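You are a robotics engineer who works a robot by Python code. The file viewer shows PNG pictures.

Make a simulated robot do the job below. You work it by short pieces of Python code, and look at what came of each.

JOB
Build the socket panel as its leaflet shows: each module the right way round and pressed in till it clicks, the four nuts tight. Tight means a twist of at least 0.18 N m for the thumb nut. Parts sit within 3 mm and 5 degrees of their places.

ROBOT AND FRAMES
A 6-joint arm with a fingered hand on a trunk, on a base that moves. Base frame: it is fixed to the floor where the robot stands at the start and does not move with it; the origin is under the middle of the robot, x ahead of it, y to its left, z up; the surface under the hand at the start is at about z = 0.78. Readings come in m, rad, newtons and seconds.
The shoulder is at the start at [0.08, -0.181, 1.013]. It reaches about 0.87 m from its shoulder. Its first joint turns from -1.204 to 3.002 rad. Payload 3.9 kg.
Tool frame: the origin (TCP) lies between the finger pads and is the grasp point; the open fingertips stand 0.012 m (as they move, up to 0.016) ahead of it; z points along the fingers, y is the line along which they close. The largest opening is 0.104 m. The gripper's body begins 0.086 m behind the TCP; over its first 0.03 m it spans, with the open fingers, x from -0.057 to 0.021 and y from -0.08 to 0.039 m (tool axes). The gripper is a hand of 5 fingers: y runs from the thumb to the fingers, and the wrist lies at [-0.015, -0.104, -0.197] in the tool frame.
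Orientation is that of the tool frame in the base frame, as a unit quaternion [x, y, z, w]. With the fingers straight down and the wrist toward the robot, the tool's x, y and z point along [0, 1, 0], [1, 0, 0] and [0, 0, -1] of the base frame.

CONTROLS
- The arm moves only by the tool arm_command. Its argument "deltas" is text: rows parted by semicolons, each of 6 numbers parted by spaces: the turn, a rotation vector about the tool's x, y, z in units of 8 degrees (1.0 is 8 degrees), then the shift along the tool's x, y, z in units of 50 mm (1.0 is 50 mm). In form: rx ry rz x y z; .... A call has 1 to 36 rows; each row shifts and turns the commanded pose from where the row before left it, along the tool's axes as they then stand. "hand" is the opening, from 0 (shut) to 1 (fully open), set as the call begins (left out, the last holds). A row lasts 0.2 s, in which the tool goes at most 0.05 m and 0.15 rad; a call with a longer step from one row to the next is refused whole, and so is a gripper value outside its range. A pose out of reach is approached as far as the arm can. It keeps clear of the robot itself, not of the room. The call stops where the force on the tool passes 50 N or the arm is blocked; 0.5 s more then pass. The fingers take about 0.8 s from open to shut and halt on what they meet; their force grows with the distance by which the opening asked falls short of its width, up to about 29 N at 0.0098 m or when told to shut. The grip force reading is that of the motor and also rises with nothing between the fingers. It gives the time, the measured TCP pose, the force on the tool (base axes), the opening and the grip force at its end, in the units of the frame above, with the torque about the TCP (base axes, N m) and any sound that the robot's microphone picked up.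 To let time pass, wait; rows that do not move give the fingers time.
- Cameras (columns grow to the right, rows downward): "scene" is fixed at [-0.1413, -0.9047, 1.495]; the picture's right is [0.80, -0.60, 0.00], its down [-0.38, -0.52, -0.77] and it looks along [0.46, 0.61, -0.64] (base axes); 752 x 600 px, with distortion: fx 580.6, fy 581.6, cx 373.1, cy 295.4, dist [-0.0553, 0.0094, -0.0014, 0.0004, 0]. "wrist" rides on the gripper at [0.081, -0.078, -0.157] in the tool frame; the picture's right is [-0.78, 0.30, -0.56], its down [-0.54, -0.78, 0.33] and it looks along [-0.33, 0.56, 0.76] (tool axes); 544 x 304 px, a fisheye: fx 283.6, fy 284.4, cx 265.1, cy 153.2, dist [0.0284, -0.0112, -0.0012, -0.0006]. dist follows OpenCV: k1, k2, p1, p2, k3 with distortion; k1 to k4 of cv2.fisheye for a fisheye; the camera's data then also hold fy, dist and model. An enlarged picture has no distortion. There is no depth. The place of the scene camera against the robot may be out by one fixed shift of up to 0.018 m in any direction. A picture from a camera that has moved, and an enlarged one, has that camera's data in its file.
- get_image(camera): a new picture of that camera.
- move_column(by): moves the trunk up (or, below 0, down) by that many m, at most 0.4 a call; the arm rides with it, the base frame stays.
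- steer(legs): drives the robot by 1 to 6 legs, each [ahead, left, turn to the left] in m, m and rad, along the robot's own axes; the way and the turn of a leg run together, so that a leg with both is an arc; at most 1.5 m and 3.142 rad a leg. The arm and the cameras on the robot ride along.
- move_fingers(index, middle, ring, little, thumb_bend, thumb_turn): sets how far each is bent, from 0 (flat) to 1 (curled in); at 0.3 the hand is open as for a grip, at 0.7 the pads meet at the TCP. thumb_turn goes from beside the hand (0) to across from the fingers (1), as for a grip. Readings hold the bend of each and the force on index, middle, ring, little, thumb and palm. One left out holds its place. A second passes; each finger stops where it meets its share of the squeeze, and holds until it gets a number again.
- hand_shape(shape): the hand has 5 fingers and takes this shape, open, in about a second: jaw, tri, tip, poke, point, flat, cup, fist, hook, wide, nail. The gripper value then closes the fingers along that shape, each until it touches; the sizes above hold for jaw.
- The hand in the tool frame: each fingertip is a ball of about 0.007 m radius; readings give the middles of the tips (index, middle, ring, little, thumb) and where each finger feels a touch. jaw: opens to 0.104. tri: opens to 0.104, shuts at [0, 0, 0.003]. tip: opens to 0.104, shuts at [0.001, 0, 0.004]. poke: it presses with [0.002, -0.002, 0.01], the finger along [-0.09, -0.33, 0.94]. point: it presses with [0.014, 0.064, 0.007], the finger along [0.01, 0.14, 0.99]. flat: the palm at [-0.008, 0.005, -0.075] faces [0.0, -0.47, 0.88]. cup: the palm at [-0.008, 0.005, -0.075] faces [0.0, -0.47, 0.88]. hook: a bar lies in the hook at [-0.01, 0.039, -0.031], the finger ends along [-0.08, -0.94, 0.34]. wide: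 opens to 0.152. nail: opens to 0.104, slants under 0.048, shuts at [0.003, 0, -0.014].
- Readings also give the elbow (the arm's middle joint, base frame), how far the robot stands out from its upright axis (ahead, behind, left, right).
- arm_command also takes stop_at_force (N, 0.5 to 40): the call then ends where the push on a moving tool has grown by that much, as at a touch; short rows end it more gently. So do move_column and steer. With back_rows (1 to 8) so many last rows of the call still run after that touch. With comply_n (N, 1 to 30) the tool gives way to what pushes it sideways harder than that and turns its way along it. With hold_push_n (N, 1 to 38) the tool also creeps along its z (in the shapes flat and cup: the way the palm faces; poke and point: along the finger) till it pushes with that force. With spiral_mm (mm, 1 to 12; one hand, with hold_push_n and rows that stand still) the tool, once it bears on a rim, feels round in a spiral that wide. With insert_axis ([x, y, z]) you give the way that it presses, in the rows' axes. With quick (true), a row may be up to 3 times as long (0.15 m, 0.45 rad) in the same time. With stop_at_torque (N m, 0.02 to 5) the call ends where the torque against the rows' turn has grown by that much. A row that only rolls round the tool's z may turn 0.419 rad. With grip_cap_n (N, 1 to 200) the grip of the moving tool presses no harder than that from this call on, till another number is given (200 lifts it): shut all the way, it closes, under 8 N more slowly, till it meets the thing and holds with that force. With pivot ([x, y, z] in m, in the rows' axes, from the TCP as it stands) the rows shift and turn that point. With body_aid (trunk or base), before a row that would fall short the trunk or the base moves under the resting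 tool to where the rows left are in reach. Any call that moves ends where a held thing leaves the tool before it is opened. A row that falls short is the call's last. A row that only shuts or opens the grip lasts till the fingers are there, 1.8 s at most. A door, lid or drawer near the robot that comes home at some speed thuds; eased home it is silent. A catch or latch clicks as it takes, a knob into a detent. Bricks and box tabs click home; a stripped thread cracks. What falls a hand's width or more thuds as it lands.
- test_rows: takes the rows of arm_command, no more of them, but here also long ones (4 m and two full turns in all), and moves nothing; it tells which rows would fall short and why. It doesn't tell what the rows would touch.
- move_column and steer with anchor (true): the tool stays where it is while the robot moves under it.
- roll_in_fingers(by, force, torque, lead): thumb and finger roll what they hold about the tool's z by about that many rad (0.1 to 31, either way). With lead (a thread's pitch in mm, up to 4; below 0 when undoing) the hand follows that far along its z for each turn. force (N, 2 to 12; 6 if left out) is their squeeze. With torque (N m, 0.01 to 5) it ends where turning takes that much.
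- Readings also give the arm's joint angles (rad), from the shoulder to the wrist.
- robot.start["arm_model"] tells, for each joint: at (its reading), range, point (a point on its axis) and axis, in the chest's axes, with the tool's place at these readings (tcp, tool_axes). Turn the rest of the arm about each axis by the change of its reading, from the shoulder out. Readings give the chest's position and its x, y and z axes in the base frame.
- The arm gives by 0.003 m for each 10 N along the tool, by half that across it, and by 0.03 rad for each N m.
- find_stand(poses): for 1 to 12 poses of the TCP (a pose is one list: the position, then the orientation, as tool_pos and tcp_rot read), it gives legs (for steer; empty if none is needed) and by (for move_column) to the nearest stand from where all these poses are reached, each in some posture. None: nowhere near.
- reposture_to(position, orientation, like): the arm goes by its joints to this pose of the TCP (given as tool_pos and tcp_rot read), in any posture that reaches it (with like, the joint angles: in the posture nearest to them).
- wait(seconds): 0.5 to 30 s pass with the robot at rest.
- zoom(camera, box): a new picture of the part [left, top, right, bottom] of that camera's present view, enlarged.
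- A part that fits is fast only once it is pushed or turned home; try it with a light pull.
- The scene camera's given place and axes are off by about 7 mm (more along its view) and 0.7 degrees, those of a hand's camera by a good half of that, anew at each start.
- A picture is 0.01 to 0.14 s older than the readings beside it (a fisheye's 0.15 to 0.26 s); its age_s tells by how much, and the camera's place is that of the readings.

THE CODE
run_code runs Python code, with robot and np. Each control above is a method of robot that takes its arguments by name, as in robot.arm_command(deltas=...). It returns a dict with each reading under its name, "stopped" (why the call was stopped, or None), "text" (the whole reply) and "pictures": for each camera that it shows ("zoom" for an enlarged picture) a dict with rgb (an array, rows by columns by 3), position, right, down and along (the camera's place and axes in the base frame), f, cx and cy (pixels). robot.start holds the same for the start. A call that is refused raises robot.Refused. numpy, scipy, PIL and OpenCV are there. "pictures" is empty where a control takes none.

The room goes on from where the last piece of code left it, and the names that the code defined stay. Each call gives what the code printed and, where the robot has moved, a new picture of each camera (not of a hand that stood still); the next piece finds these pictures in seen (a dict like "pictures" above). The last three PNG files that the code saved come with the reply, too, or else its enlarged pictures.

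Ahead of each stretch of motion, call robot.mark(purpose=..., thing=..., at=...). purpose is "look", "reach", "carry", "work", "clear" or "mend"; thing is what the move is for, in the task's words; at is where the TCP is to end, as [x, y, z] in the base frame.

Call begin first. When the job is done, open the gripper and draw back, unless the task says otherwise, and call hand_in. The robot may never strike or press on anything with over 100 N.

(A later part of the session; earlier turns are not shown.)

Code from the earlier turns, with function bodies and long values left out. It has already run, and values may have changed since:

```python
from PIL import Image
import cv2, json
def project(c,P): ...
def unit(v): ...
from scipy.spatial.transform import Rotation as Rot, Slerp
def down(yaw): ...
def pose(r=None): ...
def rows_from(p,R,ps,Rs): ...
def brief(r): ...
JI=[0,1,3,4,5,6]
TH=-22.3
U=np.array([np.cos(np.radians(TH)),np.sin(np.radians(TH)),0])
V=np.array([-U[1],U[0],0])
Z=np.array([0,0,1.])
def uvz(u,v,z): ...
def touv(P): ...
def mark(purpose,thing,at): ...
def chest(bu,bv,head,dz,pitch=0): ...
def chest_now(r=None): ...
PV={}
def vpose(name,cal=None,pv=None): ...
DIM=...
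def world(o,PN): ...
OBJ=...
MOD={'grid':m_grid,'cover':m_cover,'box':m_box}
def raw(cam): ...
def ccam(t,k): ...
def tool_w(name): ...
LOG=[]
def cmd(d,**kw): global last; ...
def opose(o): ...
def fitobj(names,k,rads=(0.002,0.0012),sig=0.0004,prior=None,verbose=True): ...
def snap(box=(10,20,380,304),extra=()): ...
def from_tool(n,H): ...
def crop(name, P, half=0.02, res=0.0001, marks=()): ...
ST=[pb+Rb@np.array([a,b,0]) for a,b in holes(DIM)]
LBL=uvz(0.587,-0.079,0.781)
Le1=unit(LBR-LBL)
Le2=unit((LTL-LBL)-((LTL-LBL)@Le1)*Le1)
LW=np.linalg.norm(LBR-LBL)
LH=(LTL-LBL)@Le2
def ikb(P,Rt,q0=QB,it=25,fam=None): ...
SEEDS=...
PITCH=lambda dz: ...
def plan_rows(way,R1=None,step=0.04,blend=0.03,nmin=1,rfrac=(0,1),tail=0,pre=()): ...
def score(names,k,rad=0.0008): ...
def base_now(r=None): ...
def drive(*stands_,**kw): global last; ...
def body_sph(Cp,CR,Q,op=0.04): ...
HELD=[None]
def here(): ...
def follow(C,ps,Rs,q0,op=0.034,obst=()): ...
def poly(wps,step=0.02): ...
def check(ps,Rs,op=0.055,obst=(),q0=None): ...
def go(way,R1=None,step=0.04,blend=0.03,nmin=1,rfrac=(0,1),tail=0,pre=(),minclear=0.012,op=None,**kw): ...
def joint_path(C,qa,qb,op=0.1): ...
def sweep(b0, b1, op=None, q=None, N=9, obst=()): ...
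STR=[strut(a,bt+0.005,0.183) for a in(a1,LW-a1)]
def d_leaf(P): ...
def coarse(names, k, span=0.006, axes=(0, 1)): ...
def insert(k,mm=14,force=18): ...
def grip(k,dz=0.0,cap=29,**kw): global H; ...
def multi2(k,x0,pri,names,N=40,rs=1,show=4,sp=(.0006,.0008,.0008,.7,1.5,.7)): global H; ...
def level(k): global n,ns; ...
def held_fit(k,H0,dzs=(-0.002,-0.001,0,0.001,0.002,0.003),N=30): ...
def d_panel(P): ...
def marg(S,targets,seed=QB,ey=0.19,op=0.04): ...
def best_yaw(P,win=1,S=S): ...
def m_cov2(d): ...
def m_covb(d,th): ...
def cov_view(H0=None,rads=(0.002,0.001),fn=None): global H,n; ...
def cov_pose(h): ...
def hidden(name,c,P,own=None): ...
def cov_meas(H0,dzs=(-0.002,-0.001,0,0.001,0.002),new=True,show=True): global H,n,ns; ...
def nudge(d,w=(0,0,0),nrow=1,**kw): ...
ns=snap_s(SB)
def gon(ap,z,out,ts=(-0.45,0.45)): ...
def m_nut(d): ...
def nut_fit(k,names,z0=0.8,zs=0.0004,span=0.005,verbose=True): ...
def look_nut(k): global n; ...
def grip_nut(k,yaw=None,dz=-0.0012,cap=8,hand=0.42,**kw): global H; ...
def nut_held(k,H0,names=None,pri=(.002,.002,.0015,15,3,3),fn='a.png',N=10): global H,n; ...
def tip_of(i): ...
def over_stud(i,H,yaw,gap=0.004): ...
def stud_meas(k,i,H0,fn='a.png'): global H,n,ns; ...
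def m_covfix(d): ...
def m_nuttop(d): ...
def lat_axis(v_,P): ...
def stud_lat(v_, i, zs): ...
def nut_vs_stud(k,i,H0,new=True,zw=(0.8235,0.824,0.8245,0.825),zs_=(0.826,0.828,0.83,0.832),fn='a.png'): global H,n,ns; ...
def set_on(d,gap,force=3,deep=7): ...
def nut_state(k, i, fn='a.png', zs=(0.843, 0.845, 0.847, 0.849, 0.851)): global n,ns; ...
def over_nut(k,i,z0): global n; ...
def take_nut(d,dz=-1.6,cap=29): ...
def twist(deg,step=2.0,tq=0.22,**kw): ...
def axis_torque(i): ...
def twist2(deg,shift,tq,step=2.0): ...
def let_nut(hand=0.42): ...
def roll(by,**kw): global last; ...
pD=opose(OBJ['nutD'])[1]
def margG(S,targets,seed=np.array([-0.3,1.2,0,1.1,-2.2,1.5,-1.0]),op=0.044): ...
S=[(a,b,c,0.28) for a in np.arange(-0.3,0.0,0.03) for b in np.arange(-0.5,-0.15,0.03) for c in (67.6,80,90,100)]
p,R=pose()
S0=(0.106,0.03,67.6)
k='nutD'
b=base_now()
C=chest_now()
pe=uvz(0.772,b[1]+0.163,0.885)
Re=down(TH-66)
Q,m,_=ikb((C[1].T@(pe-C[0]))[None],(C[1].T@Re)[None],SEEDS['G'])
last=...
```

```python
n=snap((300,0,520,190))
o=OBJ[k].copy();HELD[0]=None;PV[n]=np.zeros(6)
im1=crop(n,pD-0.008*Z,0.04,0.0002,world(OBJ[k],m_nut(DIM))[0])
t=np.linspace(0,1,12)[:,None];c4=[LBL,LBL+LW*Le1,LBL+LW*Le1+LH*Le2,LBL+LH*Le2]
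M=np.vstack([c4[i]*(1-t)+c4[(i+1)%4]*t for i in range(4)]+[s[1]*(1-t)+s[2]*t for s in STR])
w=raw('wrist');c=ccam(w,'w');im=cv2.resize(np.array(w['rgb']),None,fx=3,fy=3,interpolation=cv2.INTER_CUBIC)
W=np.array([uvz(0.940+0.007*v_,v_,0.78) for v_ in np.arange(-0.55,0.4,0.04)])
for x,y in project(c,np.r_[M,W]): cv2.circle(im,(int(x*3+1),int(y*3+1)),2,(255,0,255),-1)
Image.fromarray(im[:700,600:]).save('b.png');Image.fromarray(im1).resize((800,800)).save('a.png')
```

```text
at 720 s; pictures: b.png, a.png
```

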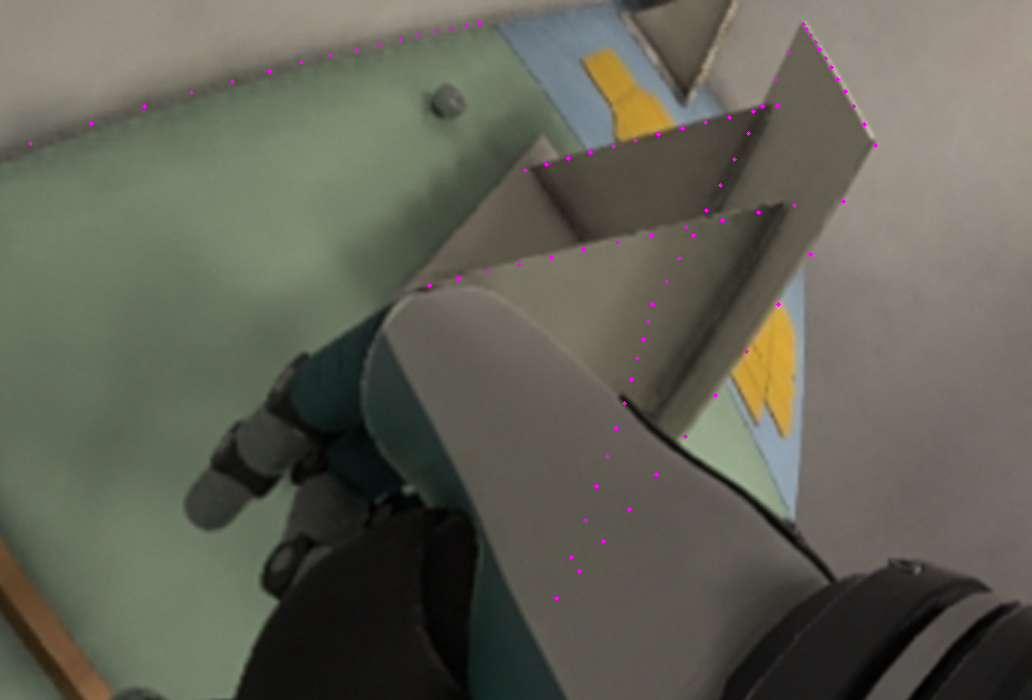

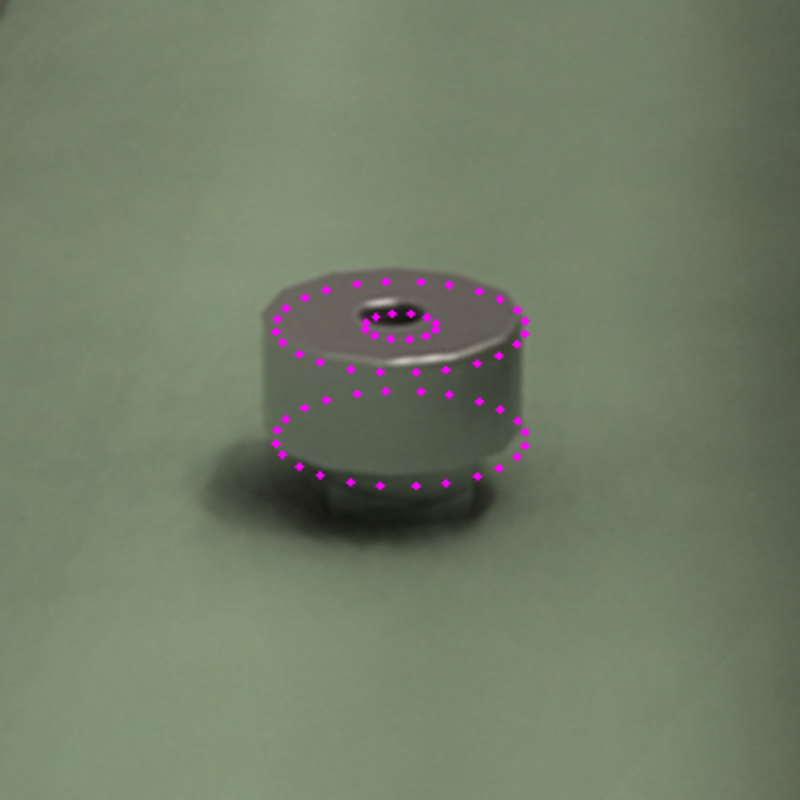

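```python
last=robot.move_column(by=-0.021);LOG.append(last);brief(last);print(last['chest position'],touv(pose()[0]).round(3))
b=base_now();SD=(b[0]+0.002,-0.243,b[2]);RD=down(TH-62)
pe=uvz(pD@U-0.002,pD@V-SD[1]+b[1],0.8195)
way=[uvz(0.85,b[1]+0.06,0.83),pe]
d_,ps,Rs=plan_rows(way,RD,0.03,0.04);print(robot.test_rows(deltas=d_)['text'][:200]);m_,cl_=check(ps,Rs,0.044)
Qs,_,_=follow(chest_now(),ps,Rs,last['joint angles'],0.044);sweep(b,SD,q=Qs[-1],op=0.044,N=25)
```

```text
t 721.3 stop None pos [ 0.7903 -0.109   0.864 ] yaw/pitch/roll [-88.4    0.11  -0.  ] F [-0.3, -0.4, -0.2] T [0.02, 0.02, 0.02] w 0.0446 ff [0.0, 0.0, 0.0, 0.0, 0.0, 0.1] {}
[0.1066, -0.0387, 1.3094] [0.773 0.199 0.864]
every row is in reach
fingertips at the last pose, as now bent (base frame): [[0.791, -0.392, 0.815], [0.779, -0.36, 0.866], [0.762, -0.359, 0.875], [0.751, -0.359, 0.881], [0.785, -0.333, 0.816]]
   check: margin 0.07 leaf/wall/table [0.079 0.025 0.04 ] q end [-1.09  1.31  0.74 -1.56  0.83 -1.22]
   sweep: leaf 0.018 wall 0.021 column 0.022 [] tool [[0.867, -0.037, 0.819], [0.868, -0.177, 0.819], [0.869, -0.317, 0.819]]
at 721 s; pictures: scene, wrist
```

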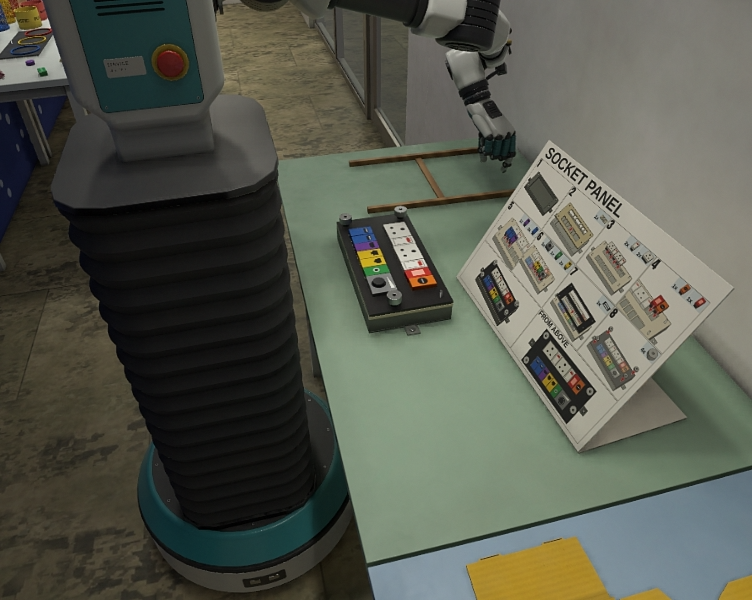

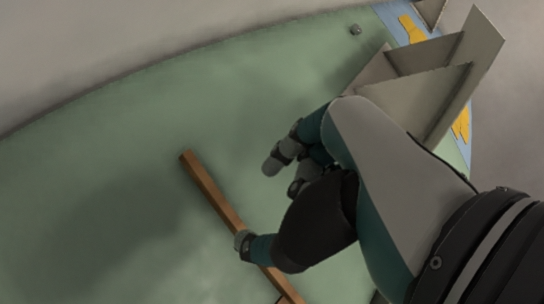

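```python
SD=(b[0]+0.0005,-0.245,b[2]);pe=uvz(pD@U-0.001,pD@V-SD[1]+b[1],0.8182)
mark('reach','thumb nut',pD)
go([uvz(0.85,b[1]+0.06,0.83),pe],RD,step=0.03,blend=0.04)
sweep(base_now(),SD,N=25)
print(last['joint angles'])
```

```text
check: margin 0.10 leaf/wall/table [0.08  0.024 0.039] q end [-1.05  1.3   0.73 -1.58  0.85 -1.23]
t 724.0 stop None pos [ 0.7896 -0.3635  0.8172] yaw/pitch/roll [-84.16   0.12   0.11] F [0.1, -0.5, -0.1] T [0.02, 0.03, 0.01] w 0.0446 ff [0.1, 0.0, 0.1, 0.0, 0.0, 0.0] {}
   err uvz mm [ 0.4 -1.3 -1. ] ang [0.11 0.12 0.14]
   sweep: leaf 0.014 wall 0.024 column 0.024 [] tool [[0.866, -0.037, 0.821], [0.867, -0.178, 0.821], [0.867, -0.318, 0.821]]
[-1.11, 1.321, 0.0, 0.757, -1.543, 0.827, -1.204]
at 724 s; pictures: scene, wrist
```

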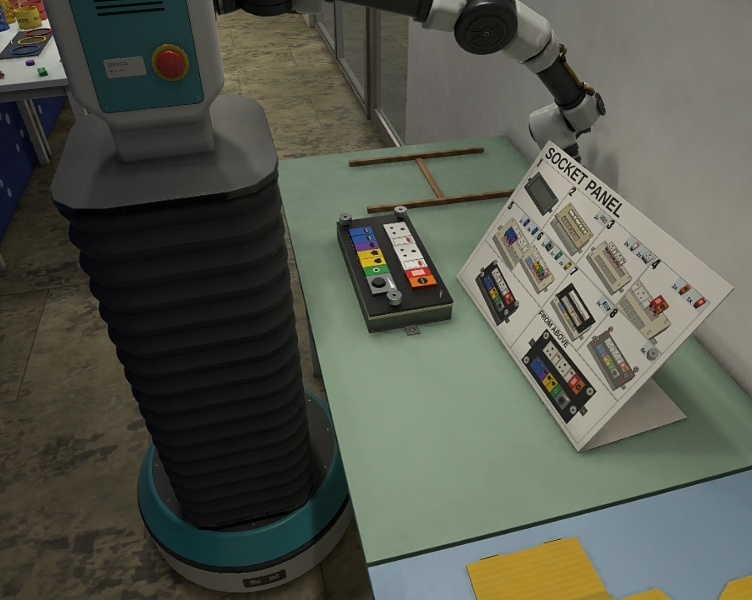

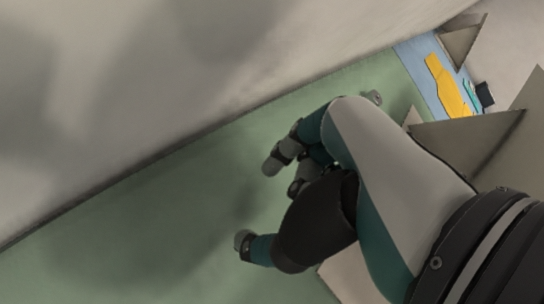

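```python
b=base_now();SD=(b[0]+0.002,b[1]+pD@V-pose()[0]@V+0.002,b[2]);print(SD)
drive(SD,stop_at_force=6)
print(last['joint angles'])
look_nut(k)
```

```text
(np.float64(0.10744230669327609), np.float64(-0.24169136116604492), np.float64(68.29656917959413))
t 730.0 stop None pos [ 0.6871 -0.6201  0.8177] yaw/pitch/roll [-84.16   0.12   0.11] F [-0.2, 0.1, -0.3] T [0.0, -0.03, -0.02] w 0.0446 ff [0.0, 0.0, 0.0, 0.0, 0.0, 0.1] {}
   base [ 0.109 -0.244 68.297] tool uvz [ 0.871 -0.313  0.818]
[-1.107, 1.319, 0.0, 0.756, -1.545, 0.829, -1.208]
nutD [  0.8702  -0.3155   0.7996 -10.6248] score 32
  moved [  1.2   1.2  -0.5 -29.5]
  tool - nut [ 3.7 -0.2 16.9] [-62.   -0.1  -0.1] [-0.0001, 0.0296, 0.0034] [-0.0001, -0.0303, 0.0033]
at 730 s; pictures: scene, wrist, a.png
```

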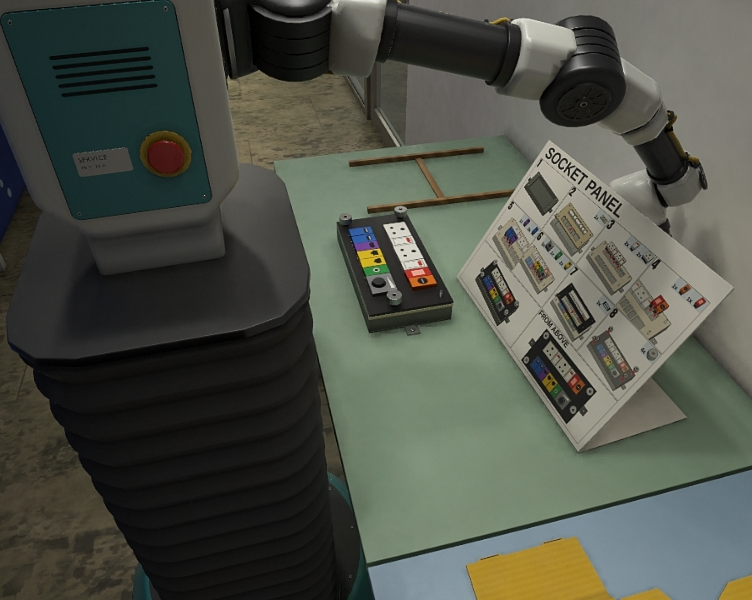

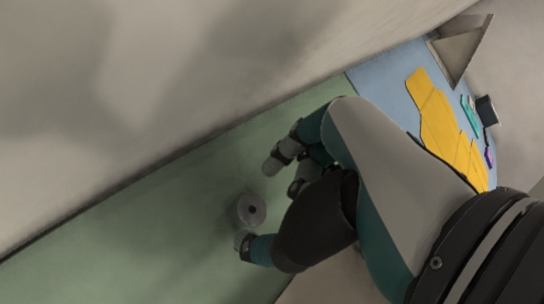

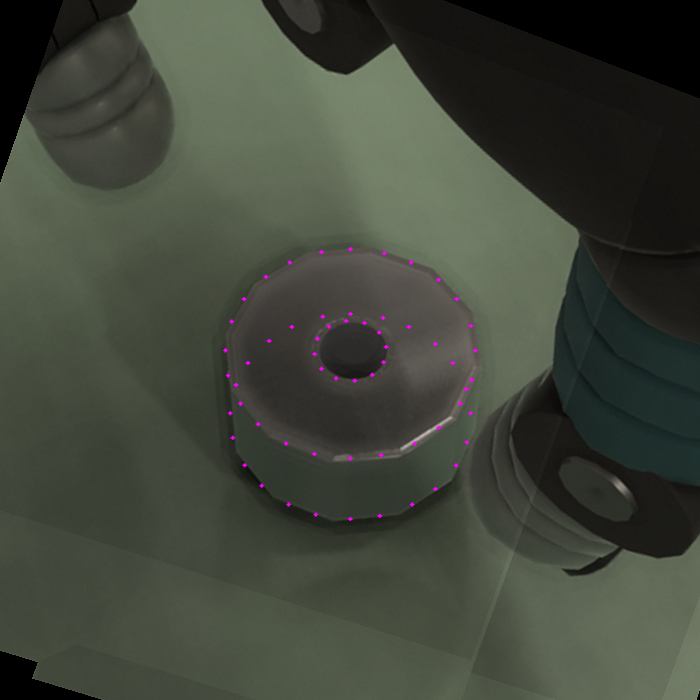

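```python
Ro,po=opose(OBJ[k]);Rg_=down(TH-62.5);pg_=po-0.0012*Z+0.0008*Rg_[:,1]
mark('reach','thumb nut',pg_)
go([pg_+0.011*Z,pg_],Rg_,step=0.008,nmin=2,blend=0.004,rfrac=(0,0.5),stop_at_force=5);assert last['stopped'] is None
p,R=here();print('tool - nut',(touv(p-po)*1000).round(1),last['joint angles'])
```

```text
   check: margin 0.16 leaf/wall/table [0.022 0.017 0.019] q end [-0.85  1.21  0.64 -1.76  0.9  -1.26]
t 732.0 stop None pos [ 0.6826 -0.618   0.8006] yaw/pitch/roll [-8.473e+01  1.100e-01 -1.000e-02] F [-0.2, -0.4, 0.5] T [0.01, -0.03, -0.03] w 0.0446 ff [0.1, 0.0, 0.1, 0.0, 0.0, 0.0] {}
   err uvz mm [-4.5  3.4  2.2] ang [-0.01  0.11  0.07]
tool - nut [-4.2  2.7  1. ] [-0.951, 1.251, 0.0, 0.71, -1.695, 0.883, -1.208]
at 732 s; pictures: scene, wrist
```

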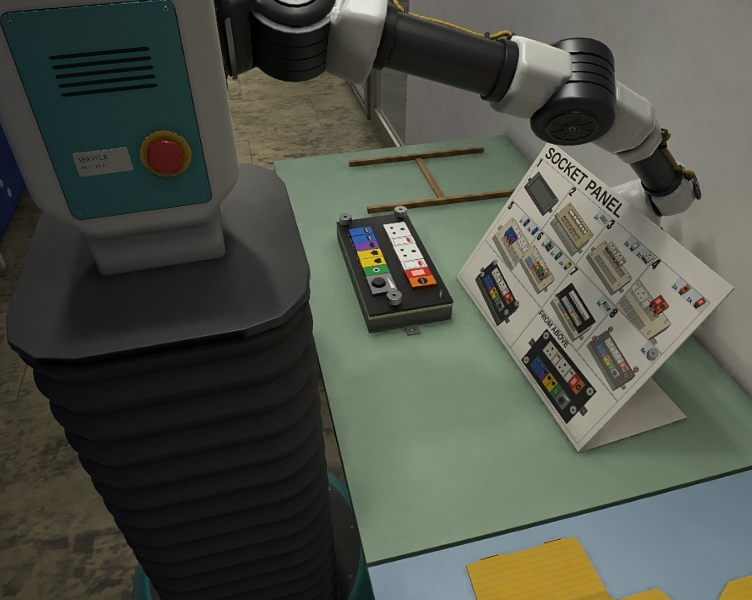

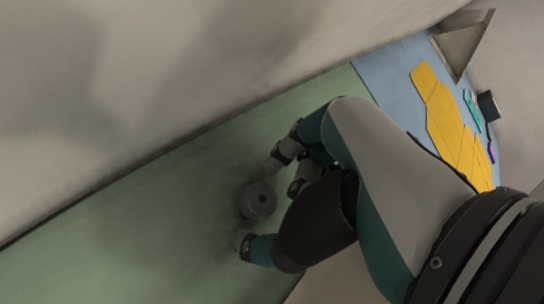

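```python
look_nut(k)
p,R=tool_w(n);print('nut in tool',(R.T@(opose(OBJ[k])[1]-p)*1000).round(1))
```

```text
nutD [ 0.8704 -0.3146  0.8009 17.8283] score 28
  moved [ 0.2  0.9  1.3 28.5]
  tool - nut [-0.7  0.4 -0.6] [-62.5   0.1  -0. ] [-0.0001, 0.0296, 0.0034] [-0.0001, -0.0303, 0.0033]
nut in tool [ 0.4  0.7 -0.6]
at 732 s; pictures: a.png
```

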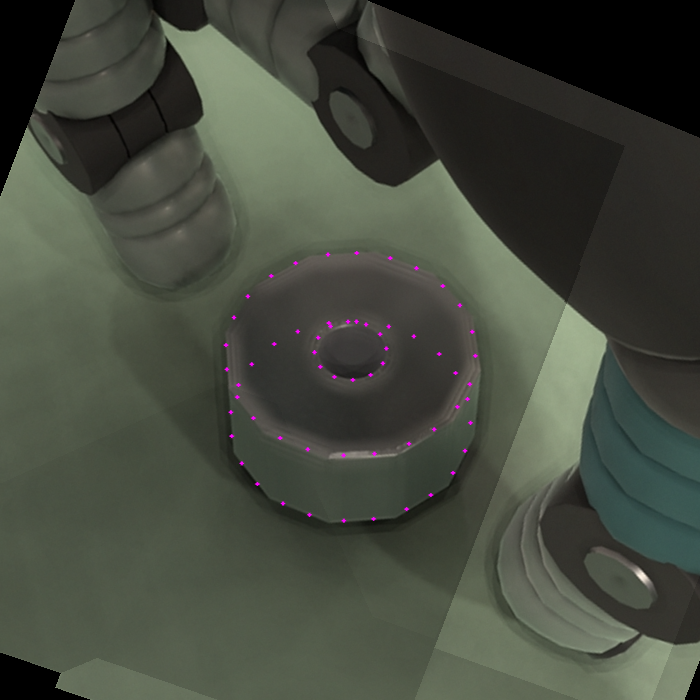

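```python
cmd('0 0 0 0 0 0',hand=0.0,grip_cap_n=11);print(last['fingertips'][0],last['fingertips'][4])
assert min(last['finger forces'][0],last['finger forces'][4])>4
mark('carry','thumb nut',tip_of(2)+0.01*Z)
p,R=pose();cmd(rows_from(p,R,[p+z_*Z for z_ in(0.002,0.007,0.0125)],[R]*3),stop_at_force=6)
print(last['joint angles'],touv(pose()[0]).round(4))
H=(Rg_.T@Ro,np.array([0.0003,-0.0008,-0.001]));Hg=H
nut_held(k,H,N=6)
b=base_now();SO=(b[0]-0.001,0.0,b[2]);sweep(b,SO,N=25)
```

```text
t 733.6 stop None pos [ 0.6842 -0.6194  0.7997] yaw/pitch/roll [-84.84   0.12   0.11] F [1.1, -0.1, 1.1] T [0.01, 0.01, 0.01] w 0.0189 ff [9.9, 0.0, 0.1, 0.0, 10.0, 0.0] {}
  >> ['mean force: [0.03, 0.03, 0.1]', 'touch: [[-0.0003, 0.0093, 0.004], -, -, -, [-0.0004, -0.0138, 0.0026]]']
[0.0, 0.0131, 0.0042] [0.0, -0.0188, 0.0031]
t 734.7 stop None pos [ 0.6839 -0.6188  0.8135] yaw/pitch/roll [-84.84   0.12   0.11] F [0.5, 0.3, -0.4] T [-0.02, 0.0, 0.01] w 0.0179 ff [10.7, 0.0, 0.0, 0.1, 10.7, 0.1] {}
  >> ['touch: [[0.0001, 0.0105, 0.004], -, -, -, [0.0008, -0.0139, 0.0028]]']
[-1.086, 1.309, 0.0, 0.761, -1.573, 0.84, -1.189] [ 0.8676 -0.313   0.8135]
  held [19, 19, 18, 18] [  0.8669  -0.3129   0.8133 -11.4695   0.2045   2.1726] H [ 0.3 -2.3 -0.3] axis in tool [-1.4 -1.4]
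   sweep: leaf 0.016 wall 0.024 column 0.020 [] tool [[0.865, -0.314, 0.817], [0.865, -0.192, 0.817], [0.864, -0.071, 0.817]]
at 735 s; pictures: scene, wrist, a.png
```

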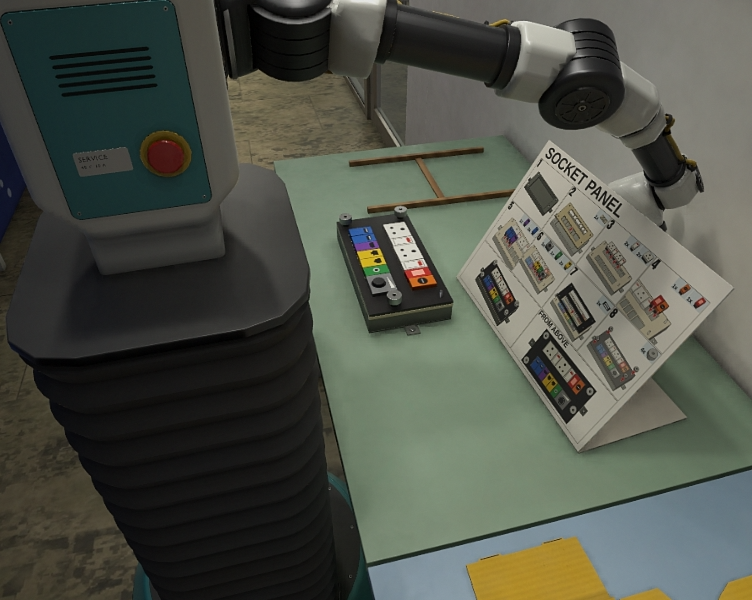

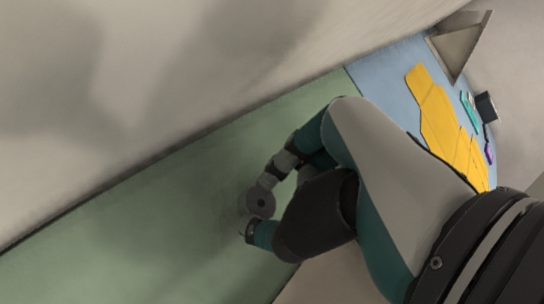

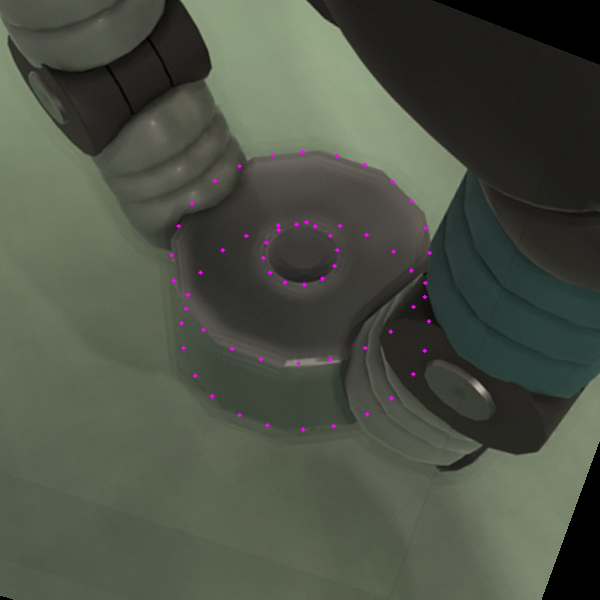

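```python
b=base_now();DZ=last['chest position'][2]-1.0318+0.0005;print(b,DZ)
S2=(-0.13,-0.385,b[2]);R2=down(TH-44)
T=[(tip_of(2)+0.045*Z,R2),(tip_of(2)+0.024*Z,R2),(tip_of(2)+0.006*Z,R2),(tip_of(2)+0.006*Z,down(TH-84)),(tip_of(2)+0.04*Z,down(TH-84))]
for S_ in[(-0.13,-0.385),(-0.13,-0.40),(-0.14,-0.395),(-0.12,-0.40)]:
    m,cl,Q=margG([S_+(b[2],DZ)],T);print(S_,m.round(2),cl.round(3))
S2=(-0.135,-0.395,b[2]);relc=touv(tip_of(2))[:2]-np.array(S2[:2])
p,R=pose()
for bv in(-0.07,-0.04,0.0):
    C=chest(b[0]-0.001,bv,b[2],DZ,PITCH(DZ));p1=p+(bv-b[1])*V;pc=uvz(b[0]+relc[0],bv+relc[1],0.877)
    ps,Rs=poly([(p1,R),(uvz(0.85,bv+0.07,0.828),R),(pc,R2)]);Qs,ms,cl=follow(C,ps,Rs,last['joint angles'],0.02)
    print(bv,'margin',ms.min().round(2),cl.min(0).round(3),touv(pc).round(3),Qs[-1,JI].round(2));sweep((b[0],bv,b[2]),S2,q=Qs[-1],N=25)
```

```text
(np.float64(0.10941869450008634), np.float64(-0.24359925963331003), np.float64(68.29656917959413)) 0.27830000000000005
(-0.13, -0.385) [[0.14 0.23 0.29 0.21 0.14]] [[0.081 0.07  0.061 0.08  0.097]]
(-0.13, -0.4) [[0.21 0.28 0.34 0.21 0.13]] [[0.081 0.07  0.061 0.08  0.097]]
(-0.14, -0.395) [[0.19 0.27 0.33 0.19 0.15]] [[0.081 0.07  0.061 0.08  0.097]]
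(-0.12, -0.4) [[0.2  0.28 0.33 0.19 0.11]] [[0.081 0.07  0.061 0.08  0.097]]
-0.07 margin 0.13 [0.034 0.022 0.034] [0.765 0.157 0.877] [-0.21  1.27  1.21 -2.36  1.55 -1.05]
   sweep: leaf 0.003 wall 0.135 column 0.022 [] tool [[0.766, 0.16, 0.877], [0.644, -0.003, 0.877], [0.522, -0.165, 0.877]]
-0.04 margin 0.13 [0.045 0.022 0.034] [0.765 0.187 0.877] [-0.21  1.27  1.21 -2.36  1.55 -1.05]
   sweep: leaf 0.009 wall 0.135 column 0.022 [] tool [[0.766, 0.19, 0.877], [0.644, 0.012, 0.877], [0.522, -0.165, 0.877]]
0.0 margin 0.13 [0.054 0.023 0.034] [0.765 0.227 0.877] [-0.21  1.27  1.21 -2.36  1.55 -1.05]
   sweep: leaf 0.017 wall 0.136 column 0.022 [] tool [[0.766, 0.23, 0.877], [0.644, 0.032, 0.877], [0.522, -0.165, 0.877]]
at 735 s; pictures: none, as the robot has not moved
```

```python
bv=-0.04
for via in[(-0.05,-0.2),(-0.08,-0.22),(-0.1,-0.25),(-0.11,-0.2)]:
    print(via);sweep((b[0],bv,b[2]),via+(b[2],),q=Qs[-1],N=15);sweep(via+(b[2],),S2,q=Qs[-1],N=15)
```

```text
(-0.05, -0.2)
   sweep: leaf 0.065 wall 0.135 column 0.022 [] tool [[0.766, 0.19, 0.877], [0.687, 0.11, 0.877], [0.607, 0.03, 0.877]]
   sweep: leaf 0.034 wall 0.294 column 0.180 [] tool [[0.607, 0.03, 0.877], [0.565, -0.068, 0.877], [0.522, -0.165, 0.877]]
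(-0.08, -0.22)
   sweep: leaf 0.063 wall 0.135 column 0.022 [] tool [[0.766, 0.19, 0.877], [0.672, 0.1, 0.877], [0.577, 0.01, 0.877]]
   sweep: leaf 0.046 wall 0.323 column 0.210 [] tool [[0.577, 0.01, 0.877], [0.55, -0.078, 0.877], [0.522, -0.165, 0.877]]
(-0.1, -0.25)
   sweep: leaf 0.056 wall 0.135 column 0.022 [] tool [[0.766, 0.19, 0.877], [0.662, 0.085, 0.877], [0.557, -0.02, 0.877]]
   sweep: leaf 0.054 wall 0.343 column 0.229 [] tool [[0.557, -0.02, 0.877], [0.54, -0.093, 0.877], [0.522, -0.165, 0.877]]
(-0.11, -0.2)
   sweep: leaf 0.096 wall 0.135 column 0.022 [] tool [[0.766, 0.19, 0.877], [0.657, 0.11, 0.877], [0.547, 0.03, 0.877]]
   sweep: leaf 0.066 wall 0.354 column 0.240 [] tool [[0.547, 0.03, 0.877], [0.535, -0.068, 0.877], [0.522, -0.165, 0.877]]
at 735 s; pictures: none, as the robot has not moved
```

```python
mark('carry','thumb nut',tip_of(2)+0.01*Z)
drive((b[0]-0.0005,bv,b[2]),stop_at_force=6);assert last['stopped'] is None
b=base_now();p,R=pose();pc=uvz(b[0]+relc[0],b[1]+relc[1],0.877)
go([uvz(0.85,b[1]+0.07,0.83),pc],R2,step=0.03,blend=0.04,rfrac=(0.45,1))
via=(-0.1,-0.25,b[2]);sweep(b,via,N=15);sweep(via,S2,N=15)
```

```text
t 739.2 stop None pos [ 0.7587 -0.4318  0.8119] yaw/pitch/roll [-84.84   0.12   0.11] F [0.2, 0.1, -0.2] T [-0.02, 0.01, 0.0] w 0.0179 ff [10.7, 0.0, 0.0, 0.0, 10.7, 0.0] {}
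   base [ 1.080e-01 -4.600e-02  6.864e+01] tool uvz [ 0.866 -0.112  0.812]
   check: margin 0.11 leaf/wall/table [0.047 0.026 0.035] q end [-0.23  1.27  1.23 -2.35  1.56 -1.04]
t 742.8 stop None pos [ 0.7736 -0.1236  0.8775] yaw/pitch/roll [-6.635e+01 -4.000e-02  3.600e-01] F [1.2, -0.5, -0.7] T [0.0, -0.02, 0.02] w 0.0179 ff [10.7, 0.0, 0.1, 0.1, 10.8, 0.0] {}
  >> ['touch: [[-0.0005, 0.0105, 0.0047], -, -, -, [-0.0001, -0.0139, 0.0028]]']
   err uvz mm [-1.3 -1.8  0.5] ang [ 0.36 -0.04 -0.05]
   sweep: leaf 0.056 wall 0.141 column 0.022 [] tool [[0.761, 0.177, 0.88], [0.657, 0.076, 0.88], [0.553, -0.026, 0.88]]
   sweep: leaf 0.058 wall 0.347 column 0.228 [] tool [[0.553, -0.026, 0.88], [0.536, -0.099, 0.88], [0.518, -0.171, 0.88]]
at 743 s; pictures: scene, wrist
```

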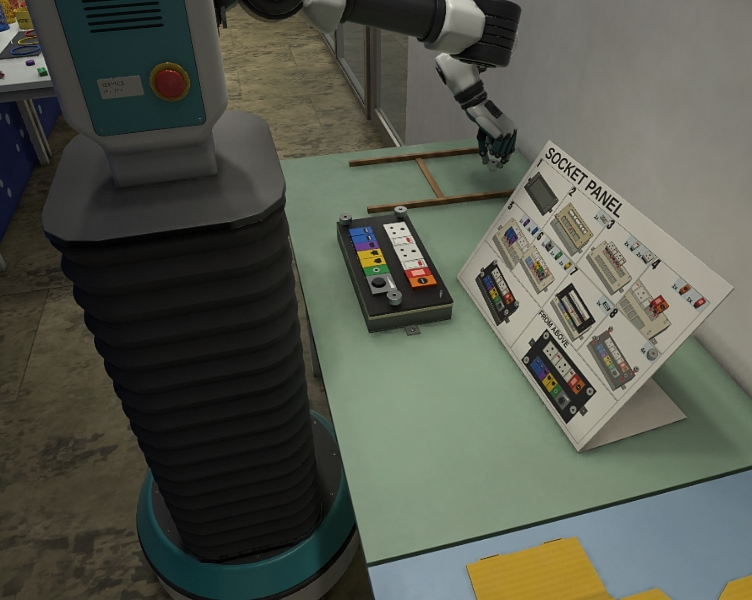

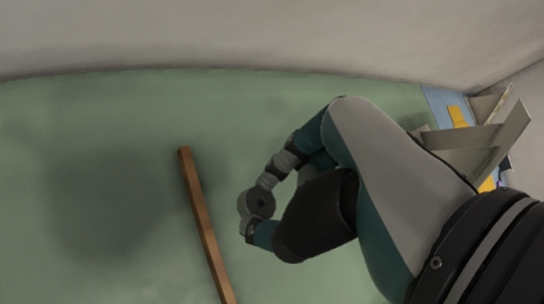

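```python
S2=(S2[0]+0.002,S2[1]+0.003,b[2])
drive(via,S2);assert last['stopped'] is None
H=(H[0],np.array([0.0003,-0.0018,-0.0005]))
pt,Rt=over_stud(2,H,-44);p,R=pose()
go([pt+0.008*Z,pt],Rt,step=0.01,blend=0.004,stop_at_force=5)
d,zt=nut_vs_stud(k,2,H)
```

```text
t 746.5 stop None pos [ 0.4181 -0.3496  0.8779] yaw/pitch/roll [-66.35  -0.07   0.25] F [0.3, 0.3, -0.4] T [0.02, 0.0, 0.02] w 0.0179 ff [10.7, 0.0, 0.1, 0.0, 10.8, 0.1] {}
   base [-0.134 -0.386 68.239] tool uvz [ 0.519 -0.165  0.878]
   check: margin 0.20 leaf/wall/table [0.077 0.377 0.08 ] q end [-0.23  1.23  1.19 -2.39  1.53 -1.05]
t 747.8 stop None pos [ 0.4195 -0.3542  0.8584] yaw/pitch/roll [-6.635e+01  5.000e-02  2.200e-01] F [0.8, -0.3, -0.4] T [0.01, 0.01, -0.02] w 0.0179 ff [10.7, 0.1, 0.1, 0.1, 10.7, 0.0] {}
  >> ['touch: [[-0.0003, 0.0096, 0.0046], -, -, -, [0.0004, -0.0139, 0.0036]]']
   err uvz mm [ 0.4  0.5 -0.5] ang [ 0.22  0.05 -0.05]
    w226 score 17 stud side 2.15 nut - stud -2.64 axis [-1.   -0.02]
    s227 score 5 stud side -0.15 nut - stud 0.50 axis [ 0.93 -0.38]
  nut - stud (u,v) [2.57 4.97] nut bottom above stud tip -1.7 top z 0.8537
at 748 s; pictures: scene, wrist, a.png
```

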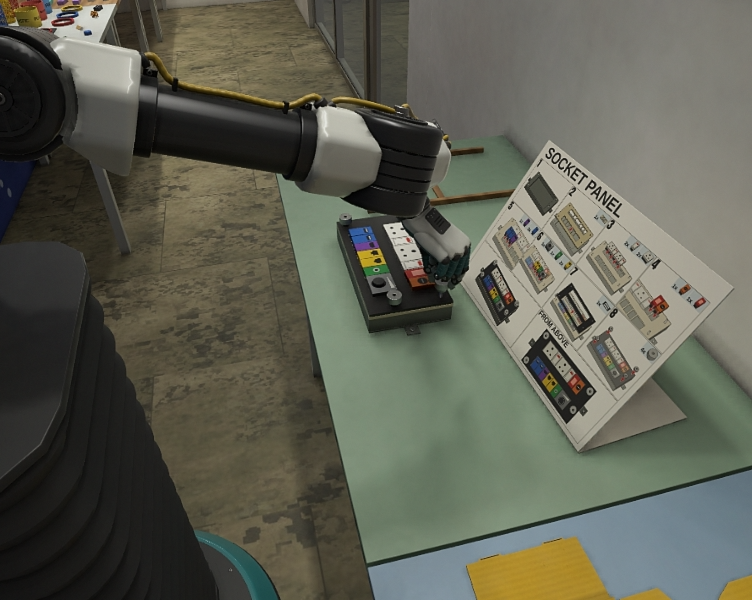

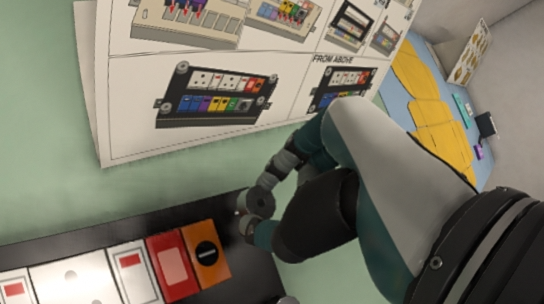

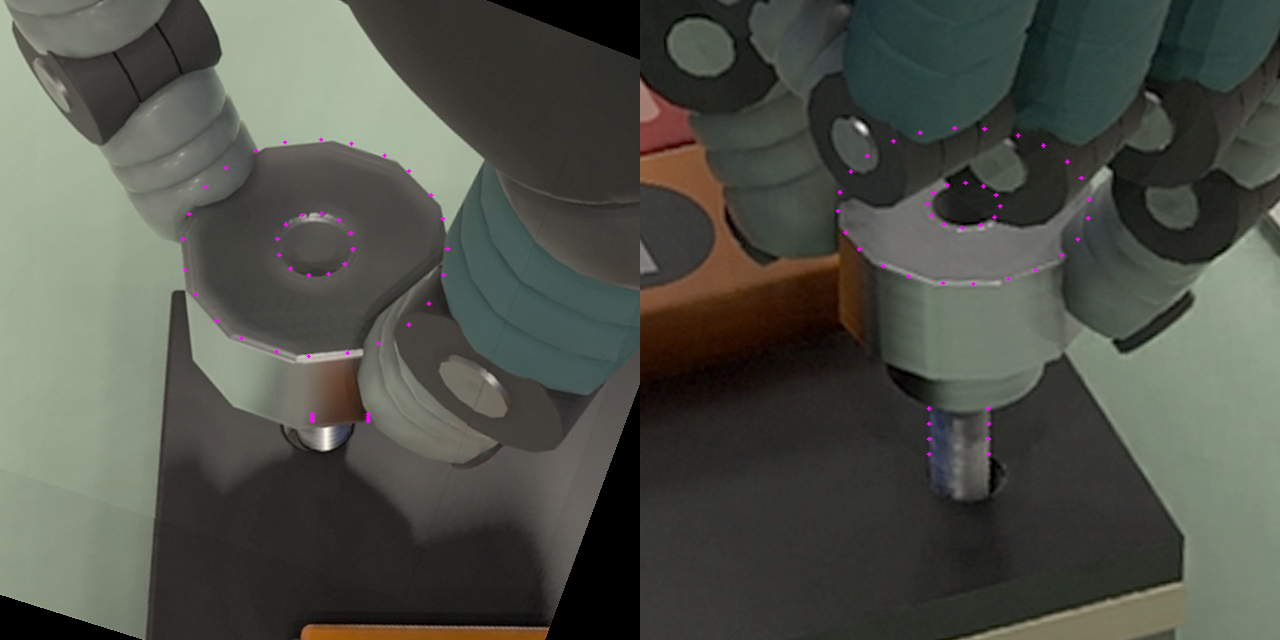

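```python
d,zt=nut_vs_stud(k,2,H,new=False,zw=(0.8205,0.821,0.8215))
t=np.linspace(0,2*np.pi,24,endpoint=False);circ=lambda r,z_:np.c_[ST[2][0]+r*np.cos(t),ST[2][1]+r*np.sin(t),z_+0*t]
P0=np.r_[ST[2][:2],0.8231]
ims=[crop(v_,P0,0.008,0.00002,circ(0.003,0.8231))[:800,:800] for v_ in(n,ns)]
Image.fromarray((255*(np.hstack(ims)/255.)**0.6).astype(np.uint8)).save('b.png')
```

```text
w226 score 17 stud side -1.35 nut - stud 0.86 axis [-1.   -0.02]
    s227 score 5 stud side -0.15 nut - stud 0.50 axis [ 0.93 -0.38]
  nut - stud (u,v) [-0.8 -3.3] nut bottom above stud tip 5.3 top z 0.8607
at 748 s; pictures: a.png, b.png
```

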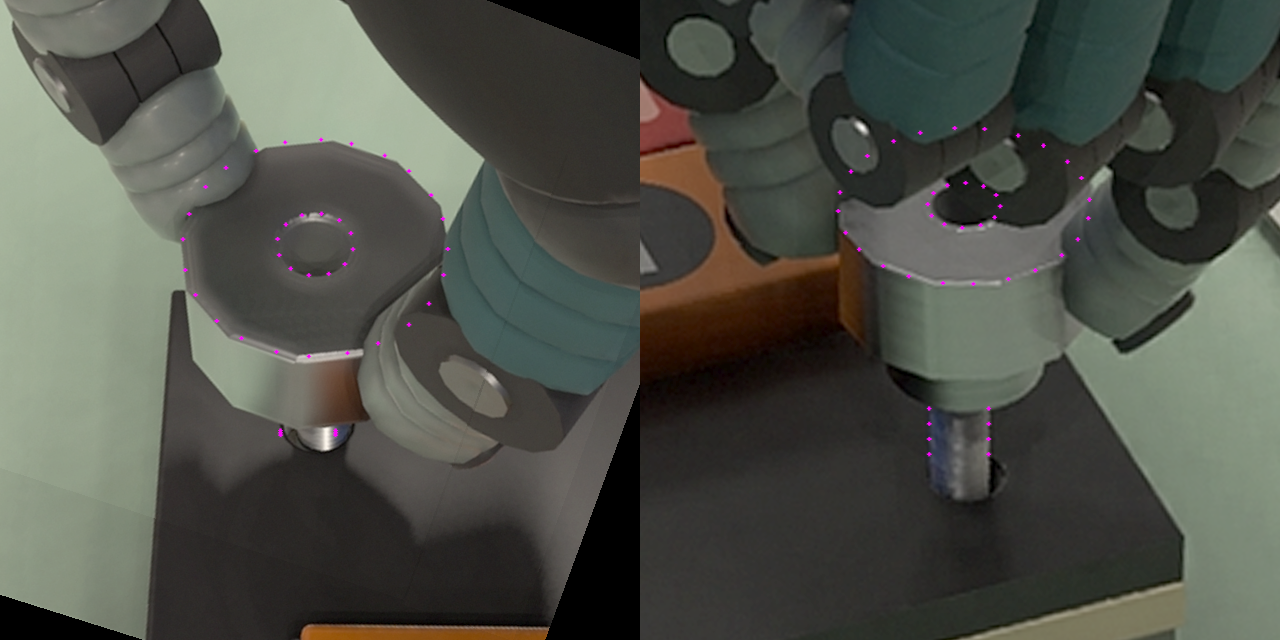

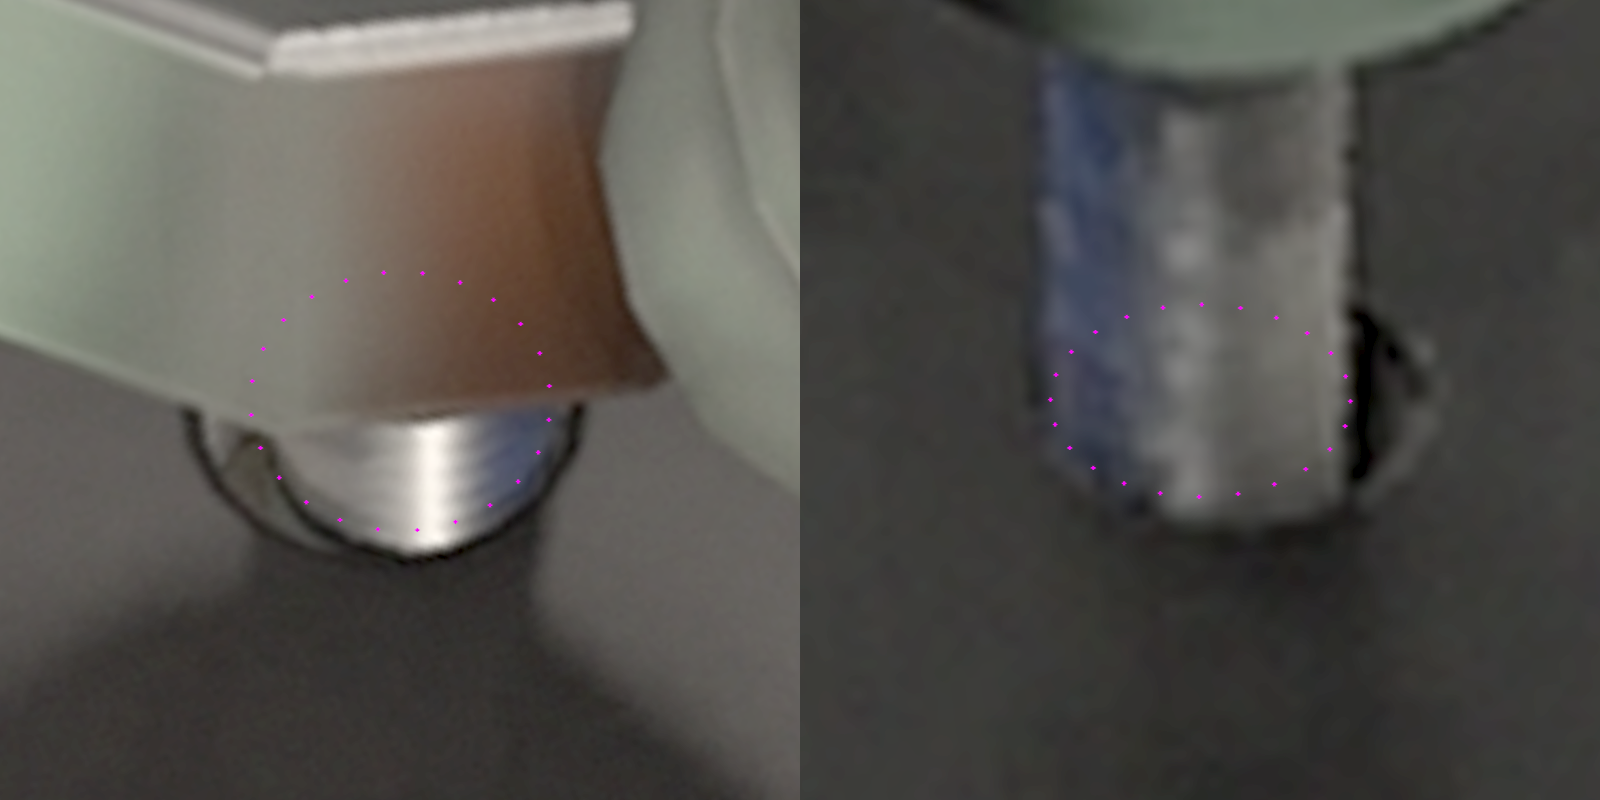

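```python
def nut_tri(k,i,H0,shw,shs):
    x0=from_tool(n,H0)[:4];L=[]
    for v_,sh in((n,shw),(ns,shs)):
        best=None
        for dy in(0,10,20):
            MOD[k]=m_nuttop;OBJ[k]=x0+[0,0,0,dy];coarse([v_],k,0.005);fitobj([v_],k,(0.001,0.0007),sig=0.0006,prior=(OBJ[k].copy(),np.array([.01,.01,.0002,30])),verbose=False);s=score([v_],k)
            if best is None or s>best[0]: best=(s,OBJ[k].copy())
        OBJ[k]=best[1];MOD[k]=m_nut;po=opose(OBJ[k])[1];c=vpose(v_)[1];L.append((c+sh,unit(po-c)));print(v_,'at fixed z',(touv(po+sh-tip_of(i))*1000).round(2))
    A=sum(np.eye(3)-np.outer(r,r) for c,r in L);b_=sum((np.eye(3)-np.outer(r,r))@c for c,r in L);X=np.linalg.solve(A,b_)
    print('tri',(touv(X-tip_of(i))*1000).round(2),'miss',[round(np.linalg.norm(np.cross(X-c,r))*1000,2) for c,r in L]);return touv(X-tip_of(i))*1000
X=nut_tri(k,2,H,uvz(0.00037,-0.0001,0),uvz(0.00014,-0.00005,0))
```

```text
Traceback (most recent call last):
  File "code258", line 11, in <module>
    X=nut_tri(k,2,H,uvz(0.00037,-0.0001,0),uvz(0.00014,-0.00005,0))
  File "code258", line 6, in nut_tri
    MOD[k]=m_nuttop;OBJ[k]=x0+[0,0,0,dy];coarse([v_],k,0.005);fitobj([v_],k,(0.001,0.0007),sig=0.0006,prior=(OBJ[k].copy(),np.array([.01,.01,.0002,30])),verbose=False);s=score([v_],k)
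                                         ~~~~~~^^^^^^^^^^^^^^
  File "code90", line 4, in coarse
    o=OBJ[k].copy();best=(-1,None);PN=MOD[k](DIM);P,N=world(o,PN);L=np.linalg.norm(N,axis=1);Nn=N/L[:,None];s=np.linspace(-2*span,2*span,161);G=[]
                                      ~~~~~~^^^^^
  File "code199", line 1, in m_nuttop
    def m_nuttop(d): return cat([gon(ND['ap'],0,1),circ(0,0,ND['rh'],-1,12)])
                                                   ~~~~^^^^^^^^^^^^^^^^^^^^
TypeError: <lambda>() takes 2 positional arguments but 5 were given
at 748 s; pictures: none, as the robot has not moved
```

```python
import linecache,re
hits=[]
for fn_,v_ in linecache.cache.items():
    if str(fn_).startswith('code') and len(v_)>2:
        ls=v_[2]
        for j,l in enumerate(ls):
            if l.startswith('def circ(') or l.startswith('circ='): hits.append((fn_,j));print(fn_,''.join(ls[j:j+3]))
```

```text
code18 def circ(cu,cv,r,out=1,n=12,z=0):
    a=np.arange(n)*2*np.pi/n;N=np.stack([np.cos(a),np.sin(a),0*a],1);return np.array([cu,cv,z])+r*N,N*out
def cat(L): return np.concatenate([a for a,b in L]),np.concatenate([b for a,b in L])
at 748 s; pictures: none, as the robot has not moved
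```

```python
def circ(cu,cv,r,out=1,n=12,z=0):
    a=np.arange(n)*2*np.pi/n;N=np.stack([np.cos(a),np.sin(a),0*a],1);return np.array([cu,cv,z])+r*N,N*out
X=nut_tri(k,2,H,uvz(0.00037,-0.0001,0),uvz(0.00014,-0.00005,0))
```

```text
w226 at fixed z [ 0.85  0.48 22.01]
s227 at fixed z [ 0.74  0.5  22.09]
tri [ 0.81  0.54 22.07] miss [np.float64(0.05), np.float64(0.05)]
at 748 s; pictures: none, as the robot has not moved
```

```python
mark('carry','thumb nut',pose()[0]-0.01*Z)
set_on(X[:2],2.1,force=3,deep=10.5)
nut_state(k,2,zs=(0.847,0.849,0.851,0.855))
print(last['fingertips'][0],last['fingertips'][4],last['joint angles'])
```

```text
t 750.6 stop stopped in row 10: the force on the tool changed by as much as was asked; the commanded pose now lies on the row's line, as far along as the tool got pos [ 0.4192 -0.3546  0.8483] yaw/pitch/roll [-66.35   0.    -0.  ] F [-0.8, -1.0, 1.0] T [0.0, 0.0, -0.04] w 0.018 ff [10.9, 0.0, 0.0, 0.0, 10.7, 0.1] {}
  >> ['touch: [[0.0001, 0.0093, 0.0034], -, -, -, [-0.001, -0.0138, 0.0025]]', "stopped in row 10: the force on the tool changed by as much as was asked; the commanded pose now lies on the row's line, as far along as the tool got"]
  sank 10.1
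  nut [ 0.521  -0.1675  0.8474  7.2346] score 15 gap to cover 4.3 tool - nut [ 3.1 -2.6 -0.2]
[0.0001, 0.0149, 0.0035] [0.0, -0.0188, 0.0031] [-0.229, 1.215, 0.0, 1.199, -2.41, 1.524, -1.042]
at 751 s; pictures: scene, wrist, a.png
```

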